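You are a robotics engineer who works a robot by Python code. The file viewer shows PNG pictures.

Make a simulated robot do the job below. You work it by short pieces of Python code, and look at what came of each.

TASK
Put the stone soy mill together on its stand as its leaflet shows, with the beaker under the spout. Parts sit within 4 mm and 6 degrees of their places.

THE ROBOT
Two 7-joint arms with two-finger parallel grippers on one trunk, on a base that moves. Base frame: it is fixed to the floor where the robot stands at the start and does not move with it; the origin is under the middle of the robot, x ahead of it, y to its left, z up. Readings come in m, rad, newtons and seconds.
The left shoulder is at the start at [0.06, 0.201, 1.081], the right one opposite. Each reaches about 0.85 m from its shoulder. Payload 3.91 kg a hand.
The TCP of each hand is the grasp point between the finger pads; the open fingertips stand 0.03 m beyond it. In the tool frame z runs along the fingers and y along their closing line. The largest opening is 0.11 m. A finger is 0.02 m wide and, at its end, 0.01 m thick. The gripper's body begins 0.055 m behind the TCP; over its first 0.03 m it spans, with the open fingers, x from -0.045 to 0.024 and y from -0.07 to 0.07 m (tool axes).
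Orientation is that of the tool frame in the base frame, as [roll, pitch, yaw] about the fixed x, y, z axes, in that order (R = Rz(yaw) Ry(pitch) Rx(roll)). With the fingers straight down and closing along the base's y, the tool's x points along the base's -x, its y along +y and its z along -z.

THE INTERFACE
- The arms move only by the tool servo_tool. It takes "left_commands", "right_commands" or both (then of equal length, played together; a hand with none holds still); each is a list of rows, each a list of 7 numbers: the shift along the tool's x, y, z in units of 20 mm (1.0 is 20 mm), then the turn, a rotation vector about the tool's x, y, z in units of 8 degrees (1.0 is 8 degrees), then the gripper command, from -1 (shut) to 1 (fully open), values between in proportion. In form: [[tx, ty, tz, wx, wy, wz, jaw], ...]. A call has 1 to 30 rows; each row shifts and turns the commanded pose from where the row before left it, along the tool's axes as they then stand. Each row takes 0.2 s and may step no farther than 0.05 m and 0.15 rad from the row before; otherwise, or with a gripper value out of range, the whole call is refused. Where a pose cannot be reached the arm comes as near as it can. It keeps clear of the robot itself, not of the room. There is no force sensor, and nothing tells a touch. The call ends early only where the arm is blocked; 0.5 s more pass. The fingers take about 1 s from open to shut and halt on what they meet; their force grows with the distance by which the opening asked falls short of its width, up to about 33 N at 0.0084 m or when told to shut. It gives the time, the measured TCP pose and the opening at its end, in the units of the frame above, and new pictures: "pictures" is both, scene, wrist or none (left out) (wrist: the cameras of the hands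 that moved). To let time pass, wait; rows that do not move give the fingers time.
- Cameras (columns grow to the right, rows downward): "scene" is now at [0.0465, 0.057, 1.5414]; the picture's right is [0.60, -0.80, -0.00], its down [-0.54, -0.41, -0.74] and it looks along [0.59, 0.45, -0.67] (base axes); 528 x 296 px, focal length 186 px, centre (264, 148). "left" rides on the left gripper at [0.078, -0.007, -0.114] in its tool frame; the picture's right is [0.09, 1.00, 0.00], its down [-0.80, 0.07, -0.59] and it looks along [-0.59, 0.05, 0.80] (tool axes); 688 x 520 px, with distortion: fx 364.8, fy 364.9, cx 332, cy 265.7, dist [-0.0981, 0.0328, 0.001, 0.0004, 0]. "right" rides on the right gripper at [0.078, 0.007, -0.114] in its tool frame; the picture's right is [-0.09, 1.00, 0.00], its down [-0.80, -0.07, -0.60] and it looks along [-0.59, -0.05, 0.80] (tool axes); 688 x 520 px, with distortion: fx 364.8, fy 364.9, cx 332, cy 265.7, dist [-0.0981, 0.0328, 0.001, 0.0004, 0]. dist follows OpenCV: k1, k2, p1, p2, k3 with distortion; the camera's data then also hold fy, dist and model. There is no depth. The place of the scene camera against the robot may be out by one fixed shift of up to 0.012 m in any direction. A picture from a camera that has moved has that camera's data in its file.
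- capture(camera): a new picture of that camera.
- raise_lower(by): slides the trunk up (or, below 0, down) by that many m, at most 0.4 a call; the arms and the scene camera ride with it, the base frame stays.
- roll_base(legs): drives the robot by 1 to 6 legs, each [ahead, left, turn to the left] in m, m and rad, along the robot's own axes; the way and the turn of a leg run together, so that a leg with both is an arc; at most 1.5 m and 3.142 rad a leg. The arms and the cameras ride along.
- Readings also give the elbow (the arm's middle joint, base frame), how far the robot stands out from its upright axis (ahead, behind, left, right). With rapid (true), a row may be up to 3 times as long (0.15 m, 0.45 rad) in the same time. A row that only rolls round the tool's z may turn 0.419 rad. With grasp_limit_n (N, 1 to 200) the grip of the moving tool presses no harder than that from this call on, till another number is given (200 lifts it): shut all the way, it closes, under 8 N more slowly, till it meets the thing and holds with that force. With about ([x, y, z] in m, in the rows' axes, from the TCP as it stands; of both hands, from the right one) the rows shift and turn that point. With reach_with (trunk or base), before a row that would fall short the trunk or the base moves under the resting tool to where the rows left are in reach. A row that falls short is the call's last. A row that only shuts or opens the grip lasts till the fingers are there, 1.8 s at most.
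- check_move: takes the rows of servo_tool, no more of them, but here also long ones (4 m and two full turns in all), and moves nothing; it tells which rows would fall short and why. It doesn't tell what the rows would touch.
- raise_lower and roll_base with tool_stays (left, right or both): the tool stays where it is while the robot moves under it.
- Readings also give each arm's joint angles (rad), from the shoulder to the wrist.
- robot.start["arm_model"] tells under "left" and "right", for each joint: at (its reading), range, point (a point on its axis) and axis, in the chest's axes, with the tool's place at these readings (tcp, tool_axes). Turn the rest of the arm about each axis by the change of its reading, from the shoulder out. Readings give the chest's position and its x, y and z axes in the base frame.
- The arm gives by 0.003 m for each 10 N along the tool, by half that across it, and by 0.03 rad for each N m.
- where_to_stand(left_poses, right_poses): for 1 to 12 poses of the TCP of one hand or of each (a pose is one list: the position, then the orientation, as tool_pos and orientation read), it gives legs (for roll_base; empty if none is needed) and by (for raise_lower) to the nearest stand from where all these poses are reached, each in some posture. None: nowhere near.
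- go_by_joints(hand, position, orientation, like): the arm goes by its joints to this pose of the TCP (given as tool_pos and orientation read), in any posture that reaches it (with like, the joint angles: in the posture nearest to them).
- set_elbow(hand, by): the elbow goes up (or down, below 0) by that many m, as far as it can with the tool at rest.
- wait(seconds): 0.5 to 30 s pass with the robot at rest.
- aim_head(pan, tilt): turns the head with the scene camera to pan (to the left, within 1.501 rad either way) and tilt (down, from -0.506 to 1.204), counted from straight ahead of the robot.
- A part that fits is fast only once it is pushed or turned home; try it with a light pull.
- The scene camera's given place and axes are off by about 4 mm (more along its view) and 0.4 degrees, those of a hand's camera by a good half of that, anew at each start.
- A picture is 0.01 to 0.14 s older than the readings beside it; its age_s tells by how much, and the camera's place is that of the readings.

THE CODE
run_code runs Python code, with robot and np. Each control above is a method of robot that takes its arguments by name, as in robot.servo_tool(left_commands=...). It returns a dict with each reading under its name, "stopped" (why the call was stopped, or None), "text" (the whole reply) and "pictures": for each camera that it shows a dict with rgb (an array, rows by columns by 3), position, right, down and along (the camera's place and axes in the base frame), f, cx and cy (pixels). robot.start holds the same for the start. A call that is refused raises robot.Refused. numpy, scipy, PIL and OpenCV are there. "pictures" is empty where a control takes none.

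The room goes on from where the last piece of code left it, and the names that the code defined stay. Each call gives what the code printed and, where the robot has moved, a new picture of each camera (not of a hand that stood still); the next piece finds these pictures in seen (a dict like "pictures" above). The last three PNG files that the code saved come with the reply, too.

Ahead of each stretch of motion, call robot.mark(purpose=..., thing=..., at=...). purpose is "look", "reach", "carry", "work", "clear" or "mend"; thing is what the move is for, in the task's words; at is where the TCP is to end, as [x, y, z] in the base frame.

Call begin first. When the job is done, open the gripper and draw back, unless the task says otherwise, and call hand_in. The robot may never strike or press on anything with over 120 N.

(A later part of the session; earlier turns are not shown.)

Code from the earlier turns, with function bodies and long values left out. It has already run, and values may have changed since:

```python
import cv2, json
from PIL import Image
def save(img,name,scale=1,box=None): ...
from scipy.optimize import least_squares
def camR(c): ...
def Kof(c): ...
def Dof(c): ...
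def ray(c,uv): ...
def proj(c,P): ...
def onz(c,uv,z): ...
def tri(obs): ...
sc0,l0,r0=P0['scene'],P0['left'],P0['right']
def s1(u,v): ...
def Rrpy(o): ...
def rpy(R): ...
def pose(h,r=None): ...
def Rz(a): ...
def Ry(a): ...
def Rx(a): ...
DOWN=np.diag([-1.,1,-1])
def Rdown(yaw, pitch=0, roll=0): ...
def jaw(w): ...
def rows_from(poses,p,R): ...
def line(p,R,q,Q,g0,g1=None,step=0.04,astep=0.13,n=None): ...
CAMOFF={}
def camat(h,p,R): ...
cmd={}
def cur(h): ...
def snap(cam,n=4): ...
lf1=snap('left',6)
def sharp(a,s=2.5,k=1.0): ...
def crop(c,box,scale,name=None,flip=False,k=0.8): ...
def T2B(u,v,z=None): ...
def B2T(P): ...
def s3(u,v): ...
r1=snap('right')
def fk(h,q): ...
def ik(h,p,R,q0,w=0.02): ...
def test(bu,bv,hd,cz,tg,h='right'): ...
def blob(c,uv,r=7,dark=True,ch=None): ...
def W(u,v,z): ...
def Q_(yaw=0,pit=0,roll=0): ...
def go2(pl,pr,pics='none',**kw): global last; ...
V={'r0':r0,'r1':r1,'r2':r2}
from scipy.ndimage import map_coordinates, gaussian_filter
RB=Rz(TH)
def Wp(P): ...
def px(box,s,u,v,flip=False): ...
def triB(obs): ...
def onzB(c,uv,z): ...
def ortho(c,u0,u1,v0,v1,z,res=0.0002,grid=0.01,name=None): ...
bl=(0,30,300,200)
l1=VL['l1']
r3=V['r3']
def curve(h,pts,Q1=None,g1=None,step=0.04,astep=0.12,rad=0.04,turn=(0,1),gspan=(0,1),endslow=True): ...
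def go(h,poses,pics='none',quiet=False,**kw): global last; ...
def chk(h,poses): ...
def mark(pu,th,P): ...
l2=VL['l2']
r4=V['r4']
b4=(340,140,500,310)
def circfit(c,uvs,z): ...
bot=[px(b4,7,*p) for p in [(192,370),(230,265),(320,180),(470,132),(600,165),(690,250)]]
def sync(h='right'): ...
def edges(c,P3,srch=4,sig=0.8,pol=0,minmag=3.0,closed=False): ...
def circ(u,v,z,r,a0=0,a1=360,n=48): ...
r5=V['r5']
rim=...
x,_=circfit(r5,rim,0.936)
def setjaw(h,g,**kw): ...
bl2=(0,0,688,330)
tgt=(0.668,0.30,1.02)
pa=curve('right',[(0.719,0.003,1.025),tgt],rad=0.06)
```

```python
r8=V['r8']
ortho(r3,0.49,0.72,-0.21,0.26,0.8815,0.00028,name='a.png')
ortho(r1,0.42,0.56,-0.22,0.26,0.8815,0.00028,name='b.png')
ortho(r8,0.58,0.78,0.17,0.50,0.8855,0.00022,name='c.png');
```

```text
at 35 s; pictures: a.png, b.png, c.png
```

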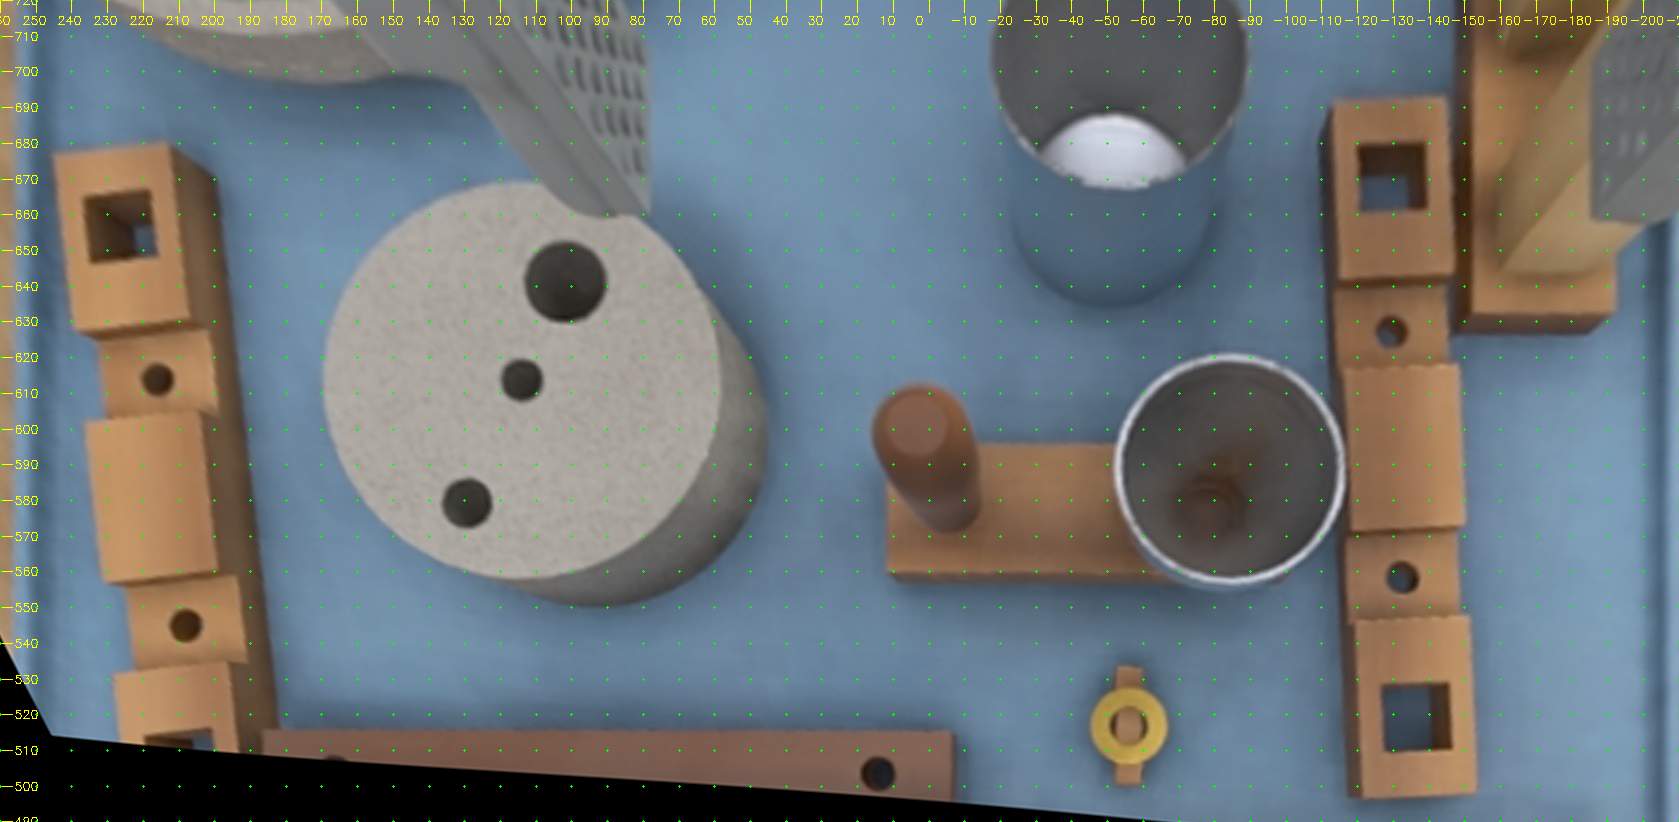

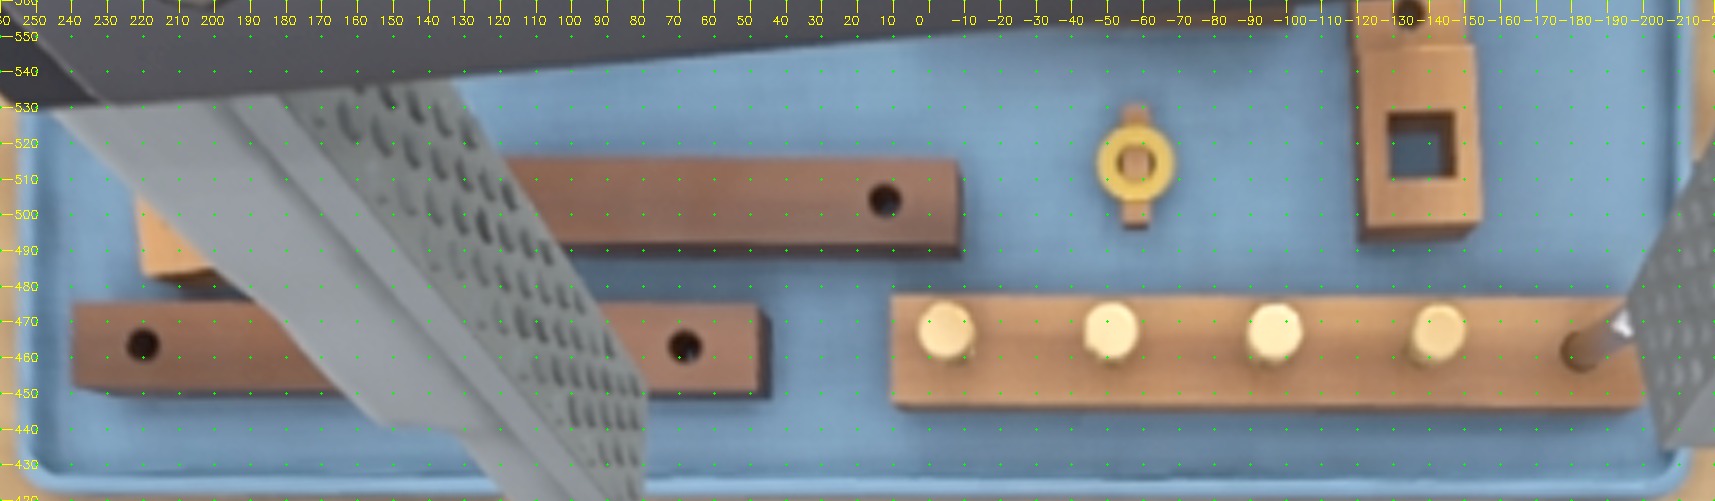

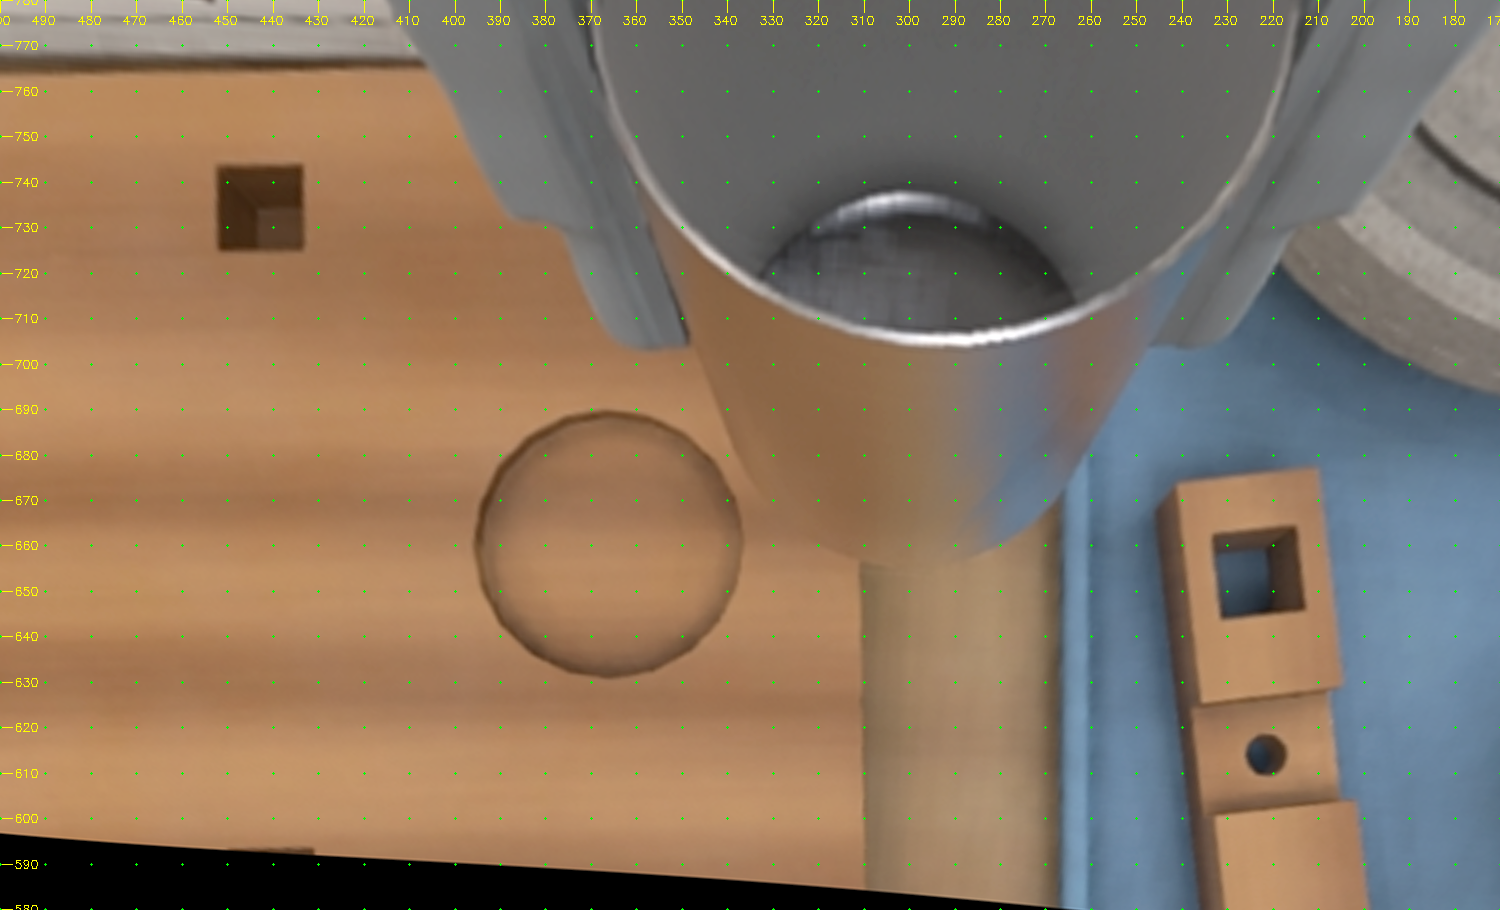

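```python
from scipy.spatial import ConvexHull
PAR={};PRI={};OBJ={};VIEWS={}
def par(**kw):
    for k,v in kw.items():
        if isinstance(v,tuple): PAR[k]=v[0];PRI[k]=v
        else: PAR[k]=v;PRI[k]=(v,0.01)
def seg(a,b,n=None,trim=0.0015,d=0.003):
    a=np.array(a,float);b=np.array(b,float);L=np.linalg.norm(b-a);t=np.linspace(trim/L,1-trim/L,n);return a+(b-a)*t[:,None]
def rect(x,y,z,lx,ly,nx=5,ny=5,trim=0.002):
    c=[(x-lx/2,y-ly/2,z),(x+lx/2,y-ly/2,z),(x+lx/2,y+ly/2,z),(x-lx/2,y+ly/2,z)]
    return [seg(c[i],c[(i+1)%4],nx if i%2==0 else ny,trim) for i in range(4)]
def place(C,u,v,a,z=0): 
    R=Rz(np.degrees(a));return [c@R.T+[u,v,z] for c in C]
def boxp(x,y,z0,z1,lx,ly): return np.array([(x+i*lx/2,y+j*ly/2,z) for i in(-1,1) for j in(-1,1) for z in(z0,z1)])
def cylp(x,y,z0,z1,r,r1=None): return np.r_[circ(x,y,z0,r,n=25),circ(x,y,z1,r1 or r,n=25)]
def beamC(p):
    L,Wd,hs,s,nc,nw,nd=[p[k] for k in('bL','bW','hs','bS','nc','nw','nd')];e=nc+nw/2;i=nc-nw/2
    return rect((e+L/2)/2,0,0,L/2-e,Wd,9,7)+rect(-(e+L/2)/2,0,0,L/2-e,Wd,9,7)+rect(0,0,0,2*i,Wd,9,7)+rect(hs/2,0,0,s,s)+rect(-hs/2,0,0,s,s)+[circ(nc,0,-nd,p['bh'],n=14),circ(-nc,0,-nd,p['bh'],n=14)]
def railC(p): return rect(0,0,0,p['rL'],p['rW'],25,6)+[circ(s*p['rs']/2,0,0,p['rh'],n=14) for s in(-1,1)]
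def runC(p): return [circ(0,0,0,p['uR'],n=60),circ(0,0,0,p['u0'],n=14),circ(p['ud1'],0,0,p['u1'],n=20),circ(-p['ud2'],0,0,p['u2'],n=16)]
def boardC(p):
    C=[]
    for i in(-1,1):
        for j in(-1,1): C+=rect(i*p['hu']/2,j*p['hv']/2,0,p['dS'],p['dS'],6,6)
    return C+[circ(0,-p['rec_d'],0,p['rec_r'],n=40)]+rect(0,-p['dO'],0,p['dW'],p['dL'],25,35)
par(bL=.194,bW=.032,hs=.15,bS=.0185,nc=.034,nw=.025,nd=.008,bh=.0043,bz=.8835,rL=.19,rW=.024,rs=.15,rh=.0045,rz=.8805,uR=.051,u0=.0053,u1=.0105,u2=.0064,ud1=.028,ud2=.034,uz=.911,hu=.151,hv=.151,dS=.0185,rec_d=.151,rec_r=.029,dO=.053,dW=.212,dL=.31,dz=.885)
def addobj(n,C,zk,u,v,a,hull=None,views=None):
    par(**{n+'u':u,n+'v':v,n+'a':(np.radians(a),0.1)})
    OBJ[n]=dict(f=lambda p:place(C(p),p[n+'u'],p[n+'v'],p[n+'a'],p[zk]),hull=(lambda p:place(hull(p),p[n+'u'],p[n+'v'],p[n+'a'],p[zk])) if hull else None,t=views or [0,1e9])
bh=lambda p:[boxp(0,0,-.02,-p['nd'],p['bL'],p['bW'])]
rh=lambda p:[boxp(0,0,-.016,0,p['rL'],p['rW'])]
addobj('BR',beamC,'bz',.595,-.1325,2.65,bh);addobj('BL',beamC,'bz',.580,.2145,7,bh)
addobj('RA',railC,'rz',.463,.144,90,rh);addobj('RB',railC,'rz',.504,.089,90,rh)
addobj('UN',runC,'uz',.603,.1007,-24,lambda p:[cylp(0,0,-.046,0,p['uR'])])
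addobj('D',boardC,'dz',.658,.5175,-0.8,None)
OCC=[(cylp(.58,-.081,.885,.925,.012,.028),[0,1e9]),(cylp(.58,-.005,.885,.955,.011),[0,1e9]),(cylp(.80,.165,.89,.918,.088),[0,1e9]),(boxp(.75,-.17,.865,.99,.22,.03),[0,1e9]),(boxp(.463,-.095,.865,.905,.03,.21),[0,1e9])]
NOM={}
for h in('left','right'):
    M=np.array([[.09,1,0],[-.8,.07,-.59],[-.59,.05,.8]]) ;NOM[h]=CAMOFF[h]
for h in('left','right'):
    for k in range(6): par(**{h+'m%d'%k:(0.,0.002 if k<3 else 0.005)})
SP,SA=0.0004,0.002
def addview(n,c,h,t,opening=0.11,held=None,use=None):
    VIEWS[n]=dict(c=c,h=h,t=t,open=opening,held=held or [],use=use)
    for k in range(6): par(**{n+'_%d'%k:(0.,SP if k<3 else SA)})
def toolof(c,h):
    R=camR(c)@NOM[h][1].T;return c['position']-R@NOM[h][0],R
def truetool(n,p=None):
    p=p or PAR;v=VIEWS[n]
    if 'T' not in v: v['T']=toolof(v['c'],v['h'])
    t,R=v['T'];x=np.array([p[n+'_%d'%k] for k in range(6)])
    return t+Wp(x[:3]),cv2.Rodrigues(Wp(x[3:]))[0]@R
def camfrom(h,t,R,c,p=None):
    p=p or PAR;m=np.array([p[h+'m%d'%k] for k in range(6)]);M=R@cv2.Rodrigues(m[3:])[0]@NOM[h][1]
    d=dict(c);d.update(position=t+R@(NOM[h][0]+m[:3]),right=M[:,0],down=M[:,1],along=M[:,2]);return d
def cam(n,p=None):
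    v=VIEWS[n];c=v['c']
    if '_g' not in c: c['_g']=[gaussian_filter(c['rgb'][...,k].astype(float),0.6) for k in range(3)]
    return camfrom(v['h'],*truetool(n,p),c,p)
def hidden(cp,P,H,grow):
    eq=ConvexHull(H).equations;A=eq[:,:3];b=eq[:,3]-grow
    s0=A@cp+b;dd=(P-cp)@A.T
    with np.errstate(divide='ignore',invalid='ignore'): t=-s0/dd
    te=np.where(dd<0,t,-np.inf).max(1);tx=np.where(dd>0,t,np.inf).min(1)
    return (te<tx)&(te<1)&(tx>0)
def gripH(w):
    H=[boxp(-0.0105,0,-.11,-.055,.069,.142)]
    for s in(-1,1): H+=[np.r_[boxp(0,s*(w/2+.005),.03,.03,.021,.011),boxp(0,s*(w/2+.011),0.0,-.055,.022,.022)]]
    return H
def associate(n,srch,names=None):
    v=VIEWS[n];c=cam(n);t,R=truetool(n);cp=B2T(c['position']);out=[]
    Hs=[(B2T(H@R.T+t),0.0015) for H in gripH(v['open'])+v['held']]+[(H,0.002) for H,tt in OCC if tt[0]<=v['t']<=tt[1]]
    act=[k for k,o in OBJ.items() if o['t'][0]<=v['t']<=o['t'][1]]
    for k in act:
        if OBJ[k]['hull']: Hs+=[(H,-0.0003,k) for H in OBJ[k]['hull'](PAR)]
    for k in act:
        if names and k not in names: continue
        if v['use'] and k not in v['use']: continue
        if OBJ[k].get('only') and n not in OBJ[k]['only']: continue
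        o=OBJ[k];C=o['f'](PAR,n) if o.get('pv') else o['f'](PAR);allP=np.concatenate(C);vis=(Wp(allP)-c['position'])@c['along']>0.05
        q=(Wp(allP)-c['position'])@camR(c);vis&=np.hypot(q[:,0],q[:,1])<1.3*q[:,2]
        if not vis.any(): continue
        for H in Hs:
            if o.get('inhand') and len(H)==2 and any(np.allclose(H[0].mean(0),B2T(x@R.T+t).mean(0)) for x in v['held']): continue
            vis&=~hidden(cp,allP,H[0],H[1] if len(H)==2 or H[2]==k else 0.001)
        off=0;I=[];E=[];N=[]
        for ci,cu in enumerate(C):
            vv=vis[off:off+len(cu)]
            if vv.sum()>=2:
                e,idx=edges(c,cu,srch,minmag=2.5);keep=vv[idx]
                uv=proj(c,Wp(cu));tt=np.gradient(uv,axis=0);tt/=np.linalg.norm(tt,axis=1)[:,None]+1e-12
                I+=list(idx[keep]+off);E+=list(e[keep]);N+=list(np.c_[-tt[:,1],tt[:,0]][idx[keep]])
            off+=len(cu)
        if len(I)>=6: out.append((n,k,np.array(I),np.array(E),np.array(N)))
    return out
class Spy(dict):
    def __init__(s,d): super().__init__(d);s.used=set()
    def __getitem__(s,k): s.used.add(k);return super().__getitem__(k)
def gpts(g,p):
    o=OBJ[g[1]];return np.concatenate(o['f'](p,g[0]) if o.get('pv') else o['f'](p))[g[2]]
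def gres(g,p,X=None,c=None):
    X=gpts(g,p) if X is None else X
    return ((proj(c or cam(g[0],p),Wp(X))-g[3])*g[4]).sum(1)
COV={}
def solve(G,free=None,it=3,sig=0.6,scale=0.5):
    deps=[]
    for g in G:
        a=Spy(PAR);gpts(g,a);b=Spy(PAR);cam(g[0],b);deps.append((a.used,b.used))
    keys=sorted(set().union(*[a|b for a,b in deps]))
    if free: keys=[k for k in keys if free(k)]
    ix={k:i for i,k in enumerate(keys)}
    for _ in range(it):
        H=np.diag([1/PRI[k][1]**2 for k in keys]);b=np.array([(PRI[k][0]-PAR[k])/PRI[k][1]**2 for k in keys]);rs=[]
        for g,(da,db) in zip(G,deps):
            X=gpts(g,PAR);c=cam(g[0]);r=gres(g,PAR,X,c);ks=[k for k in da|db if k in ix];J=np.zeros((len(r),len(ks)))
            for j,k in enumerate(ks):
                p=dict(PAR);p[k]+=1e-5;J[:,j]=(gres(g,p,None if k in da else X,None if k in db else c)-r)/1e-5
            w=1/(1+(r/scale)**2)/sig**2;ii=[ix[k] for k in ks];rs.append(r)
            if ii: H[np.ix_(ii,ii)]+=J.T@(J*w[:,None]);b[ii]-=J.T@(w*r)
        dx=np.linalg.solve(H,b)
        for k in keys: PAR[k]+=dx[ix[k]]
    Ci=np.linalg.inv(H)
    for k in keys: COV[k]=np.sqrt(Ci[ix[k],ix[k]])
    r=np.concatenate(rs);return len(r),np.median(np.abs(r))
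def overlay(n,box,s,name,names=None,G=None,flip=False,extra=None):
    c=cam(n);im=crop(c,box,s,k=0.4);im=np.clip((im/255.)**0.8*270,0,255).astype(np.uint8).copy();t=VIEWS[n]['t']
    def P(uv): return tuple(np.round(((np.array(uv)-box[:2]+.5)*s-.5)*4).astype(int).tolist())
    CC=list(extra or [])
    for k,o in OBJ.items():
        if (names is None and o['t'][0]<=t<=o['t'][1] and (not o.get('only') or n in o['only'])) or (names and k in names): CC+=o['f'](PAR,n) if o.get('pv') else o['f'](PAR)
    for cu in CC:
        q=(Wp(cu)-c['position'])@camR(c);ok=(q[:,2]>0.03)&(np.hypot(q[:,0],q[:,1])<1.3*q[:,2])
        for uv in proj(c,Wp(cu))[ok]: cv2.circle(im,P(uv),5,(0,255,0),-1,cv2.LINE_AA,2)
    if flip: im=im[::-1,::-1]
    if name: Image.fromarray(im).save(name)
    return im
heldB=[cylp(0,0,-.015,.056,.031)]
for n,t,w,hb in [('r0',0,.11,None),('r1',5,.11,None),('r2',20,.11,None),('r3',25,.11,None),('r4',28,.088,None),('r5',29,.088,None),('r6',30,.088,None),('r8',35,.058,heldB)]: addview(n,V[n],'right',t,w,hb)
addview('l0',l0,'left',0);addview('lf1',lf1,'left',2);addview('l1',l1,'left',25)
import time;t0=time.time()
for sr,scl in [(4,2),(3,1),(2,.5),(1.5,.4)]:
    G=[g for n in VIEWS for g in associate(n,sr)];print(solve(G,it=2,scale=scl),time.time()-t0)
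def show(keys): print('  '.join('%s=%.2f±%.2f'%(k,(np.degrees(PAR[k]) if k.endswith('a') else PAR[k]*1000),(np.degrees(COV.get(k,0)) if k.endswith('a') else COV.get(k,0)*1000)) for k in keys))
show([k for k in PAR if not any(k.startswith(n+'_') for n in VIEWS)])
for n in VIEWS: print(n,np.round([PAR[n+'_%d'%k]*1000 for k in range(6)],2))
overlay('r3',(0,0,688,330),2.5,'a.png');overlay('r8',(0,0,688,330),2.5,'b.png');overlay('l0',(0,0,688,330),2.5,'c.png');
```

```text
(2991, np.float64(0.22130792307033786)) 2.477509021759033
(3024, np.float64(0.131889714750621)) 4.898029327392578
(3003, np.float64(0.12007343113219832)) 6.773802995681763
(3035, np.float64(0.11735783768931436)) 8.680960655212402
bL=193.86±0.20  bW=31.97±0.07  hs=149.95±0.16  bS=19.03±0.07  nc=34.97±0.05  nw=25.16±0.09  nd=7.89±0.11  bh=4.54±0.05  bz=885.95±0.69  rL=189.60±0.24  rW=23.84±0.08  rs=149.96±0.20  rh=4.37±0.05  rz=885.87±0.69  uR=49.99±0.06  u0=5.32±0.09  u1=10.43±0.06  u2=6.14±0.10  ud1=26.99±0.11  ud2=33.97±0.15  uz=916.15±0.69  hu=149.71±0.27  hv=150.00±0.25  dS=18.62±0.12  rec_d=150.12±0.20  rec_r=29.38±0.07  dO=50.03±0.13  dW=210.10±0.32  dL=309.84±0.34  dz=888.05±0.67  BRu=595.65±0.77  BRv=-134.35±1.05  BRa=2.52±0.06  BLu=581.42±0.65  BLv=212.11±0.95  BLa=6.71±0.07  RAu=464.26±0.67  RAv=141.53±0.97  RAa=89.90±0.06  RBu=505.03±0.69  RBv=86.28±0.98  RBa=89.91±0.06  UNu=603.54±0.67  UNv=96.62±0.98  UNa=-23.64±0.18  Du=658.07±0.62  Dv=514.35±0.91  Da=1.13±0.06  leftm0=-1.63±0.68  leftm1=0.31±1.00  leftm2=-0.93±0.76  leftm3=4.69±1.40  leftm4=-4.15±1.51  leftm5=-2.79±1.33  rightm0=-0.25±0.67  rightm1=-0.53±1.02  rightm2=-1.49±0.69  rightm3=4.04±0.99  rightm4=-3.56±1.19  rightm5=-0.89±1.02
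r0 [ 0.4  -0.39  0.81 -1.16 -4.27 -0.03]
r1 [-0.01  0.53 -0.63  1.51  1.09 -0.16]
r2 [-0.19 -0.26  0.22 -0.86  0.9  -0.49]
r3 [-0.   -0.05 -1.03 -0.67 -0.21 -0.29]
r4 [-0.06  0.65  0.03  1.61  0.21  1.45]
r5 [-0.31 -0.39  0.29 -1.19  1.4  -1.6 ]
r6 [ 0.03 -0.11  0.08 -0.11  0.16 -0.44]
r8 [-0.09 -0.11  0.34 -0.99  0.51  1.43]
l0 [ 0.18 -0.01 -0.1  -0.85  0.11 -0.09]
lf1 [ 0.17 -0.18  0.04 -1.22 -1.06 -0.54]
l1 [-0.12  0.34 -0.07  0.95 -0.09  1.21]
at 35 s; pictures: a.png, b.png, c.png
```

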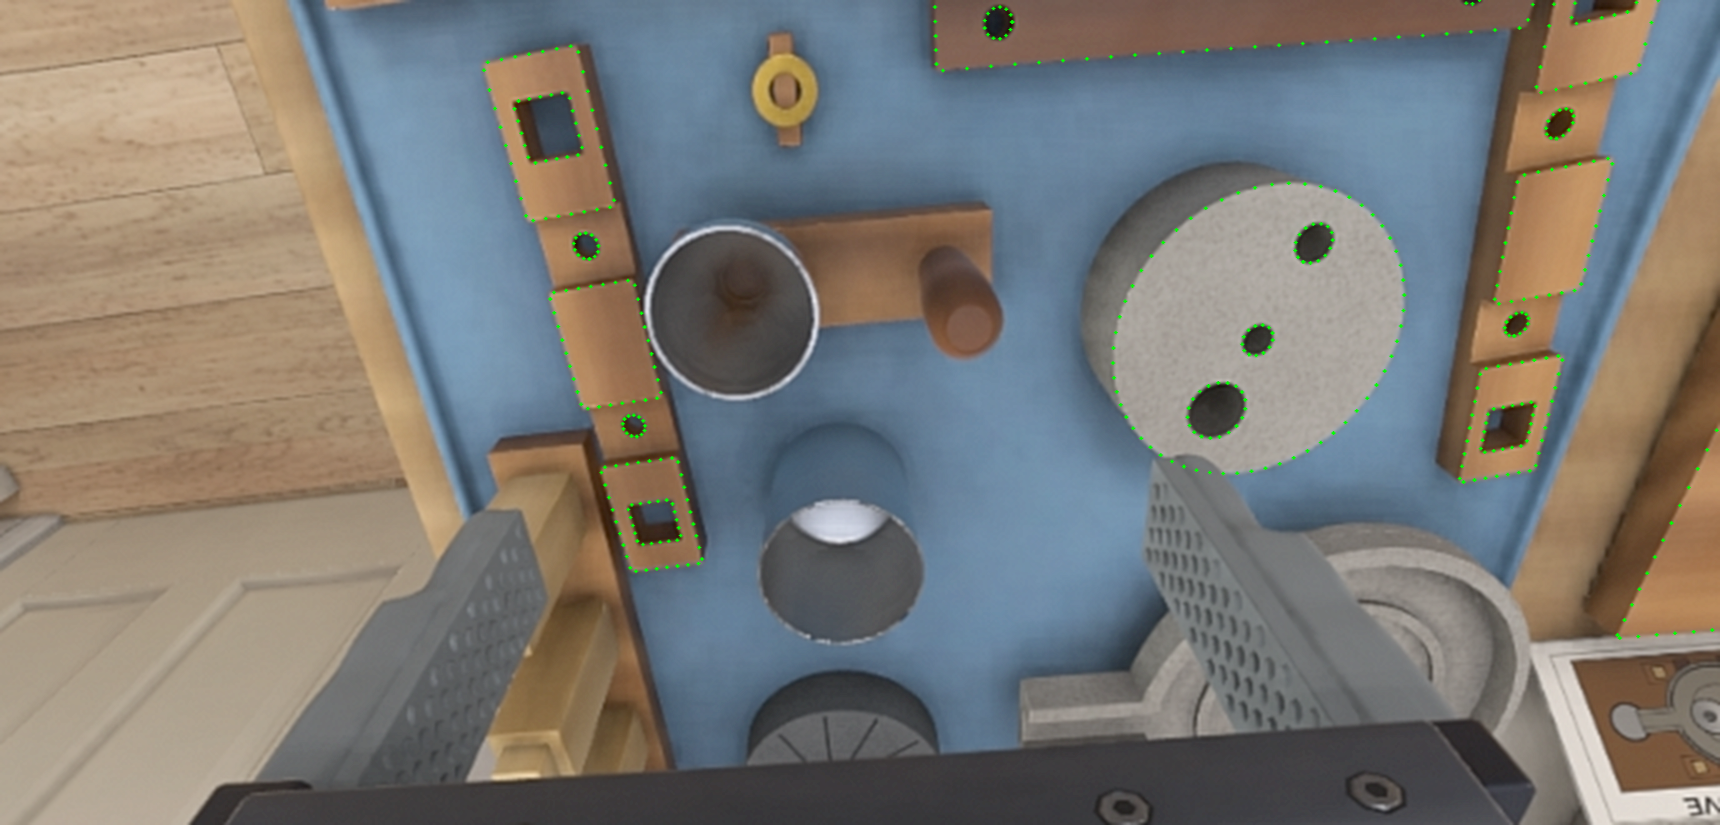

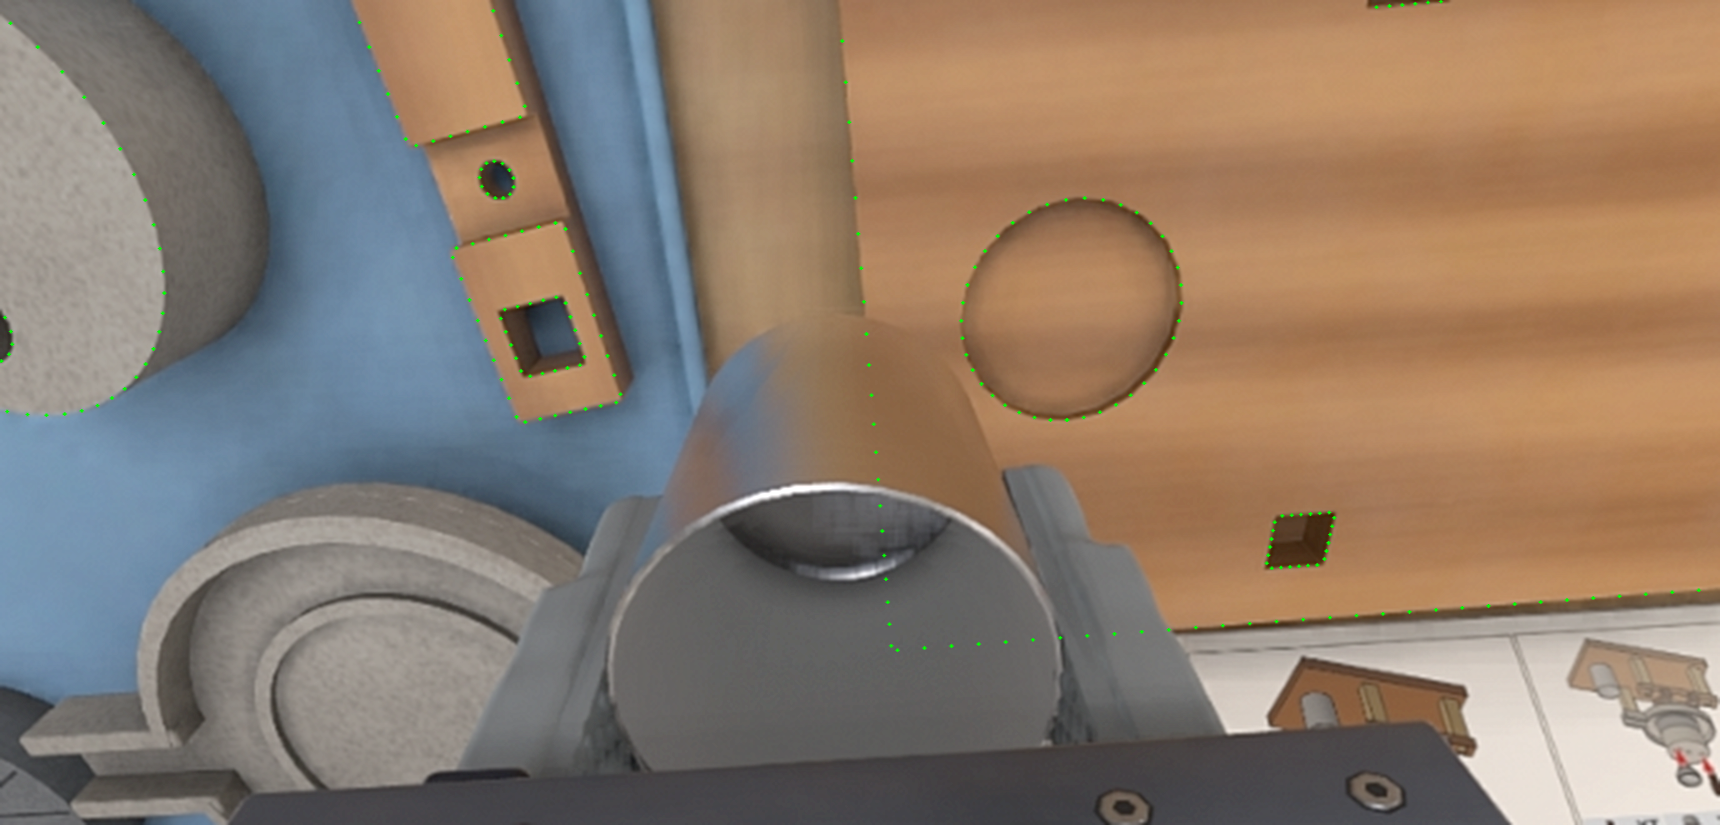

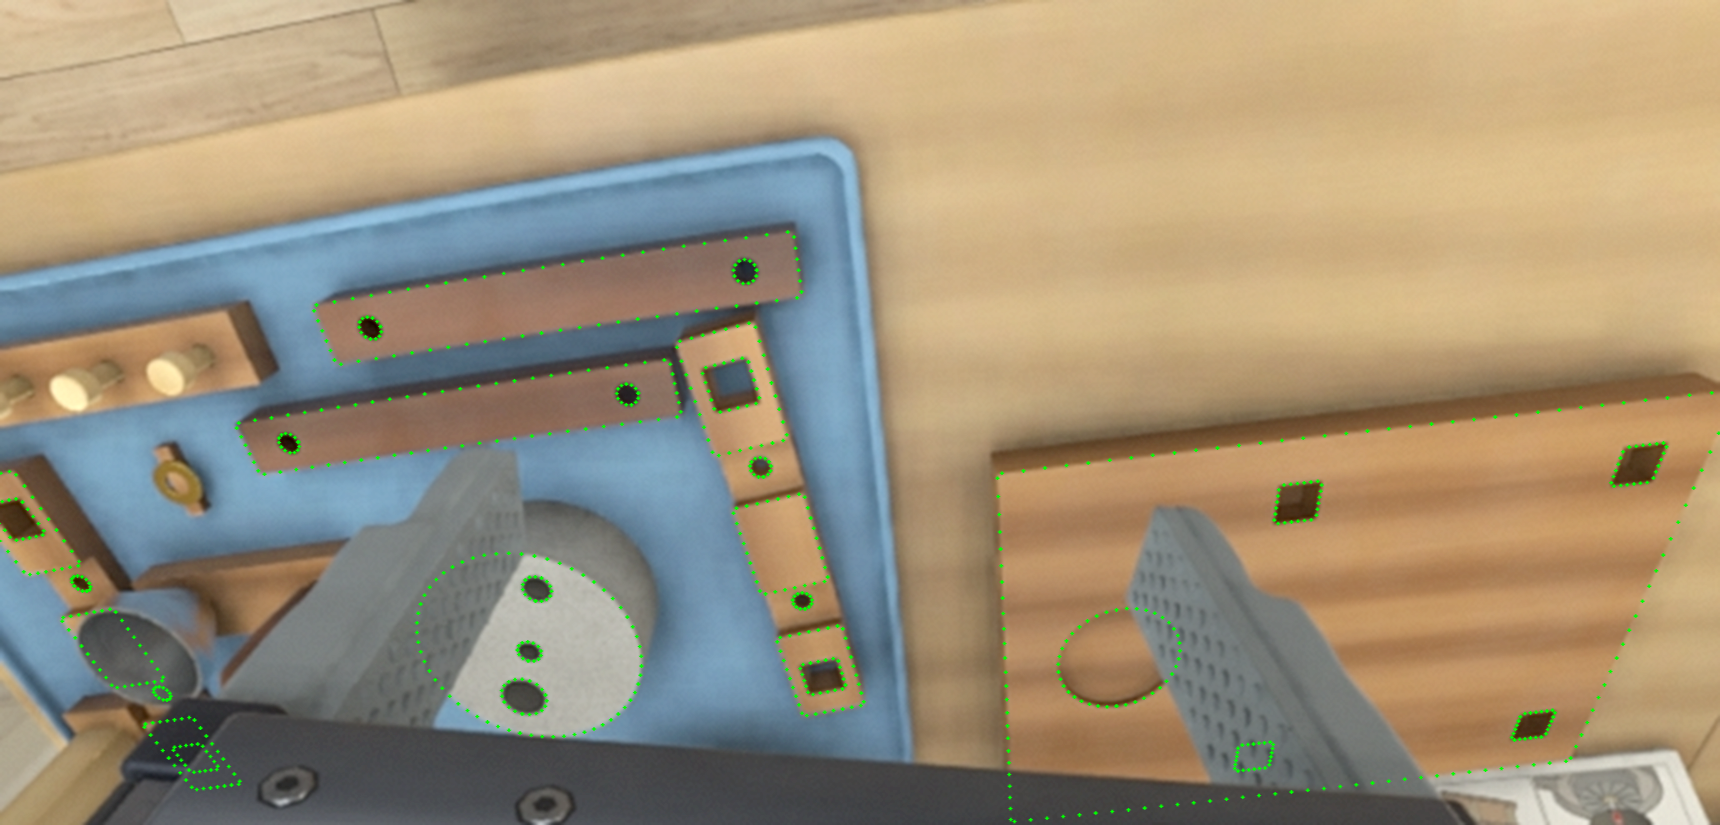

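```python
def inhand(nm,C,off,Rrel,views,sp=(.003,.001,.003),sa=(.01,.02,.01)):
    """part frame in the tool frame: offset off, axes Rrel; params are corrections in tool axes"""
    for k in range(3): par(**{nm+'p%d'%k:(float(off[k]),sp[k]),nm+'r%d'%k:(0.,sa[k])})
    def rel(p): return np.array([p[nm+'p%d'%k] for k in range(3)]),cv2.Rodrigues(np.array([p[nm+'r%d'%k] for k in range(3)]))[0]@Rrel
    def f(p,n):
        t,R=truetool(n,p);o,M=rel(p);return [B2T((c@M.T+o)@R.T+t) for c in C(p)]
    OBJ[nm]=dict(f=f,pv=True,inhand=True,hull=None,t=[0,1e9],only=list(views),rel=rel)
def partpose(nm,n):
    t,R=truetool(n);o,M=OBJ[nm]['rel'](PAR);return B2T(t+R@o),RB.T@R@M
def fit(views,names=None,free=None,sched=((3,1),(2,.5),(1.5,.4))):
    for sr,scl in sched:
        G=[g for n in views for g in associate(n,sr,names)];r=solve(G,free,it=2,scale=scl)
    print('fit',r,{k:sum(len(g[2]) for g in G if g[1]==k) for k in sorted({g[1] for g in G})});return G
par(kR=(.0304,.0005),kr=(.0275,.002),kH=(.067,.002))
inhand('K',lambda p:[circ(0,0,p['kH'],p['kR'],80,280,30),circ(0,0,0,p['kr'],120,240,20)],(0,0,.051),DOWN,['r8'])
fit(['r8'],['K'],lambda k:k.startswith('K') or k in('kR','kr'),sched=((6,3),(3,1),(2,.5)))
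show([k for k in PAR if k[0] in 'Kk'])
overlay('r8',(220,60,500,320),5,'a.png',['K','D'])
def Dpt(x,y): return place([np.array([[x,y,0.]])],PAR['Du'],PAR['Dv'],PAR['Da'],PAR['dz'])[0][0]
print(Dpt(0,-PAR['rec_d']),partpose('K','r8'),B2T(truetool('r8')[0]),B2T(cmd['right'][0]))
```

```text
fit (19, np.float64(0.13746228531069637)) {'K': 19}
kR=30.27±0.41  kr=29.40±0.86  kH=67.00±0.00  Kp0=0.94±1.39  Kr0=5.05±7.35  Kp1=0.29±0.55  Kr1=5.62±16.37  Kp2=51.36±1.59  Kr2=-0.25±10.00
[0.661  0.3643 0.888 ] (array([0.6667, 0.3006, 0.9693]), array([[ 0.9999, -0.0057,  0.0109],
       [ 0.0055,  0.9999,  0.0128],
       [-0.0109, -0.0128,  0.9999]])) [0.6679 0.3007 1.0207] [0.668 0.3   1.02 ]
at 35 s; pictures: a.png
```

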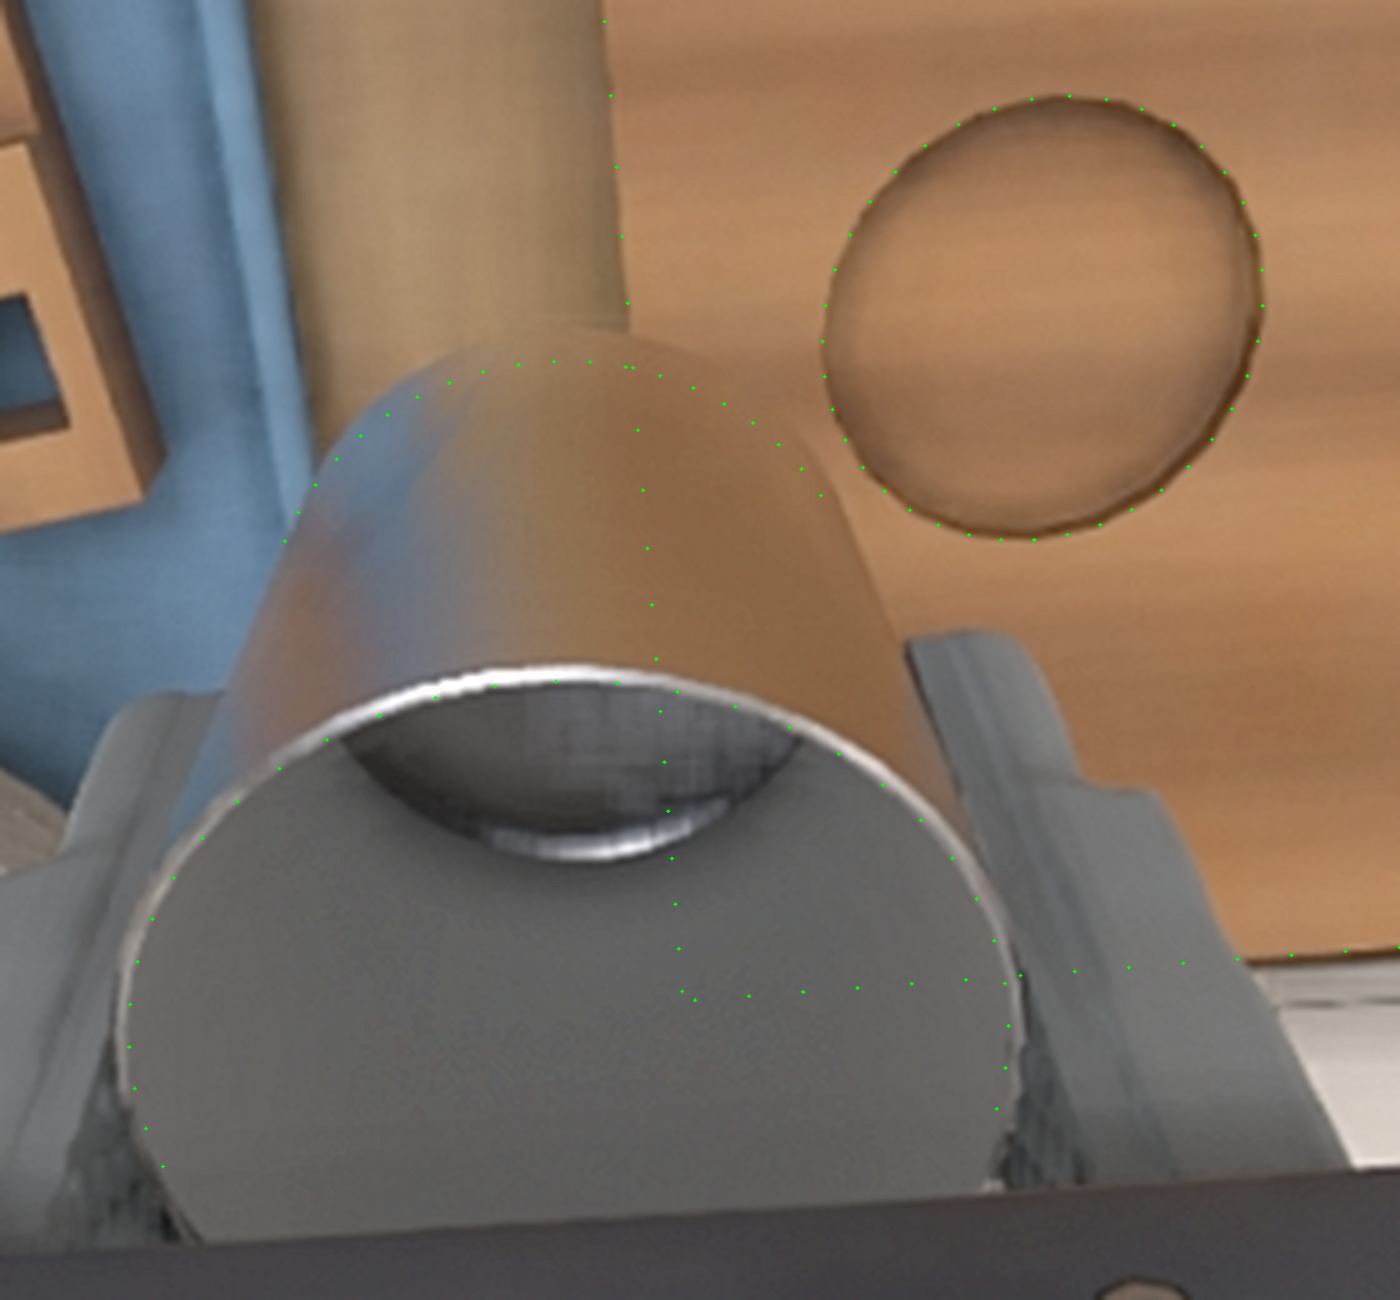

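```python
addview('r7',V['r7'],'right',32,.058,heldB);fit(['r7'],None,lambda k:k.startswith('r7_'))
b25=(0,0,688,330)
rim5=[px(b25,2.5,*p) for p in [(660,490),(690,400),(760,350),(830,337),(900,350),(965,400),(994,490),(965,578),(900,628),(830,644),(750,628),(690,580)]]
rim4=[px(b4,7,*p) for p in [(236,790),(262,698),(333,590),(418,517),(520,471),(640,452),(252,887),(318,977),(430,1033),(560,1053),(680,1028),(795,968)]]
for z in [.936,.94,.944]: print(z,circfit(cam('r4'),rim4,z),circfit(cam('r5'),rim5,z))
for z in [.87,.873]: print(z,circfit(cam('r4'),bot,z))
crop(V['r7'],(240,100,440,320),7,'a.png');crop(V['r5'],(240,80,440,280),7,'b.png');
```

```text
fit (40, np.float64(0.0961760651981445)) {'BR': 31, 'UN': 9}
0.936 (array([0.7237, 0.0034, 0.0316]), np.float64(0.0005120452055673783)) (array([0.7219, 0.001 , 0.0318]), np.float64(0.0003753550562626759))
0.94 (array([0.7208, 0.0024, 0.0309]), np.float64(0.0005009824516323085)) (array([0.7199, 0.0012, 0.031 ]), np.float64(0.0003657417278854526))
0.944 (array([0.718 , 0.0014, 0.0302]), np.float64(0.0004899196976183781)) (array([0.718 , 0.0015, 0.0302]), np.float64(0.000356128399463862))
0.87 (array([0.7174, 0.0014, 0.0282]), np.float64(0.00021405450144392976))
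0.873 (array([0.7159, 0.0009, 0.0279]), np.float64(0.0002114975280234771))
at 35 s; pictures: a.png, b.png
```

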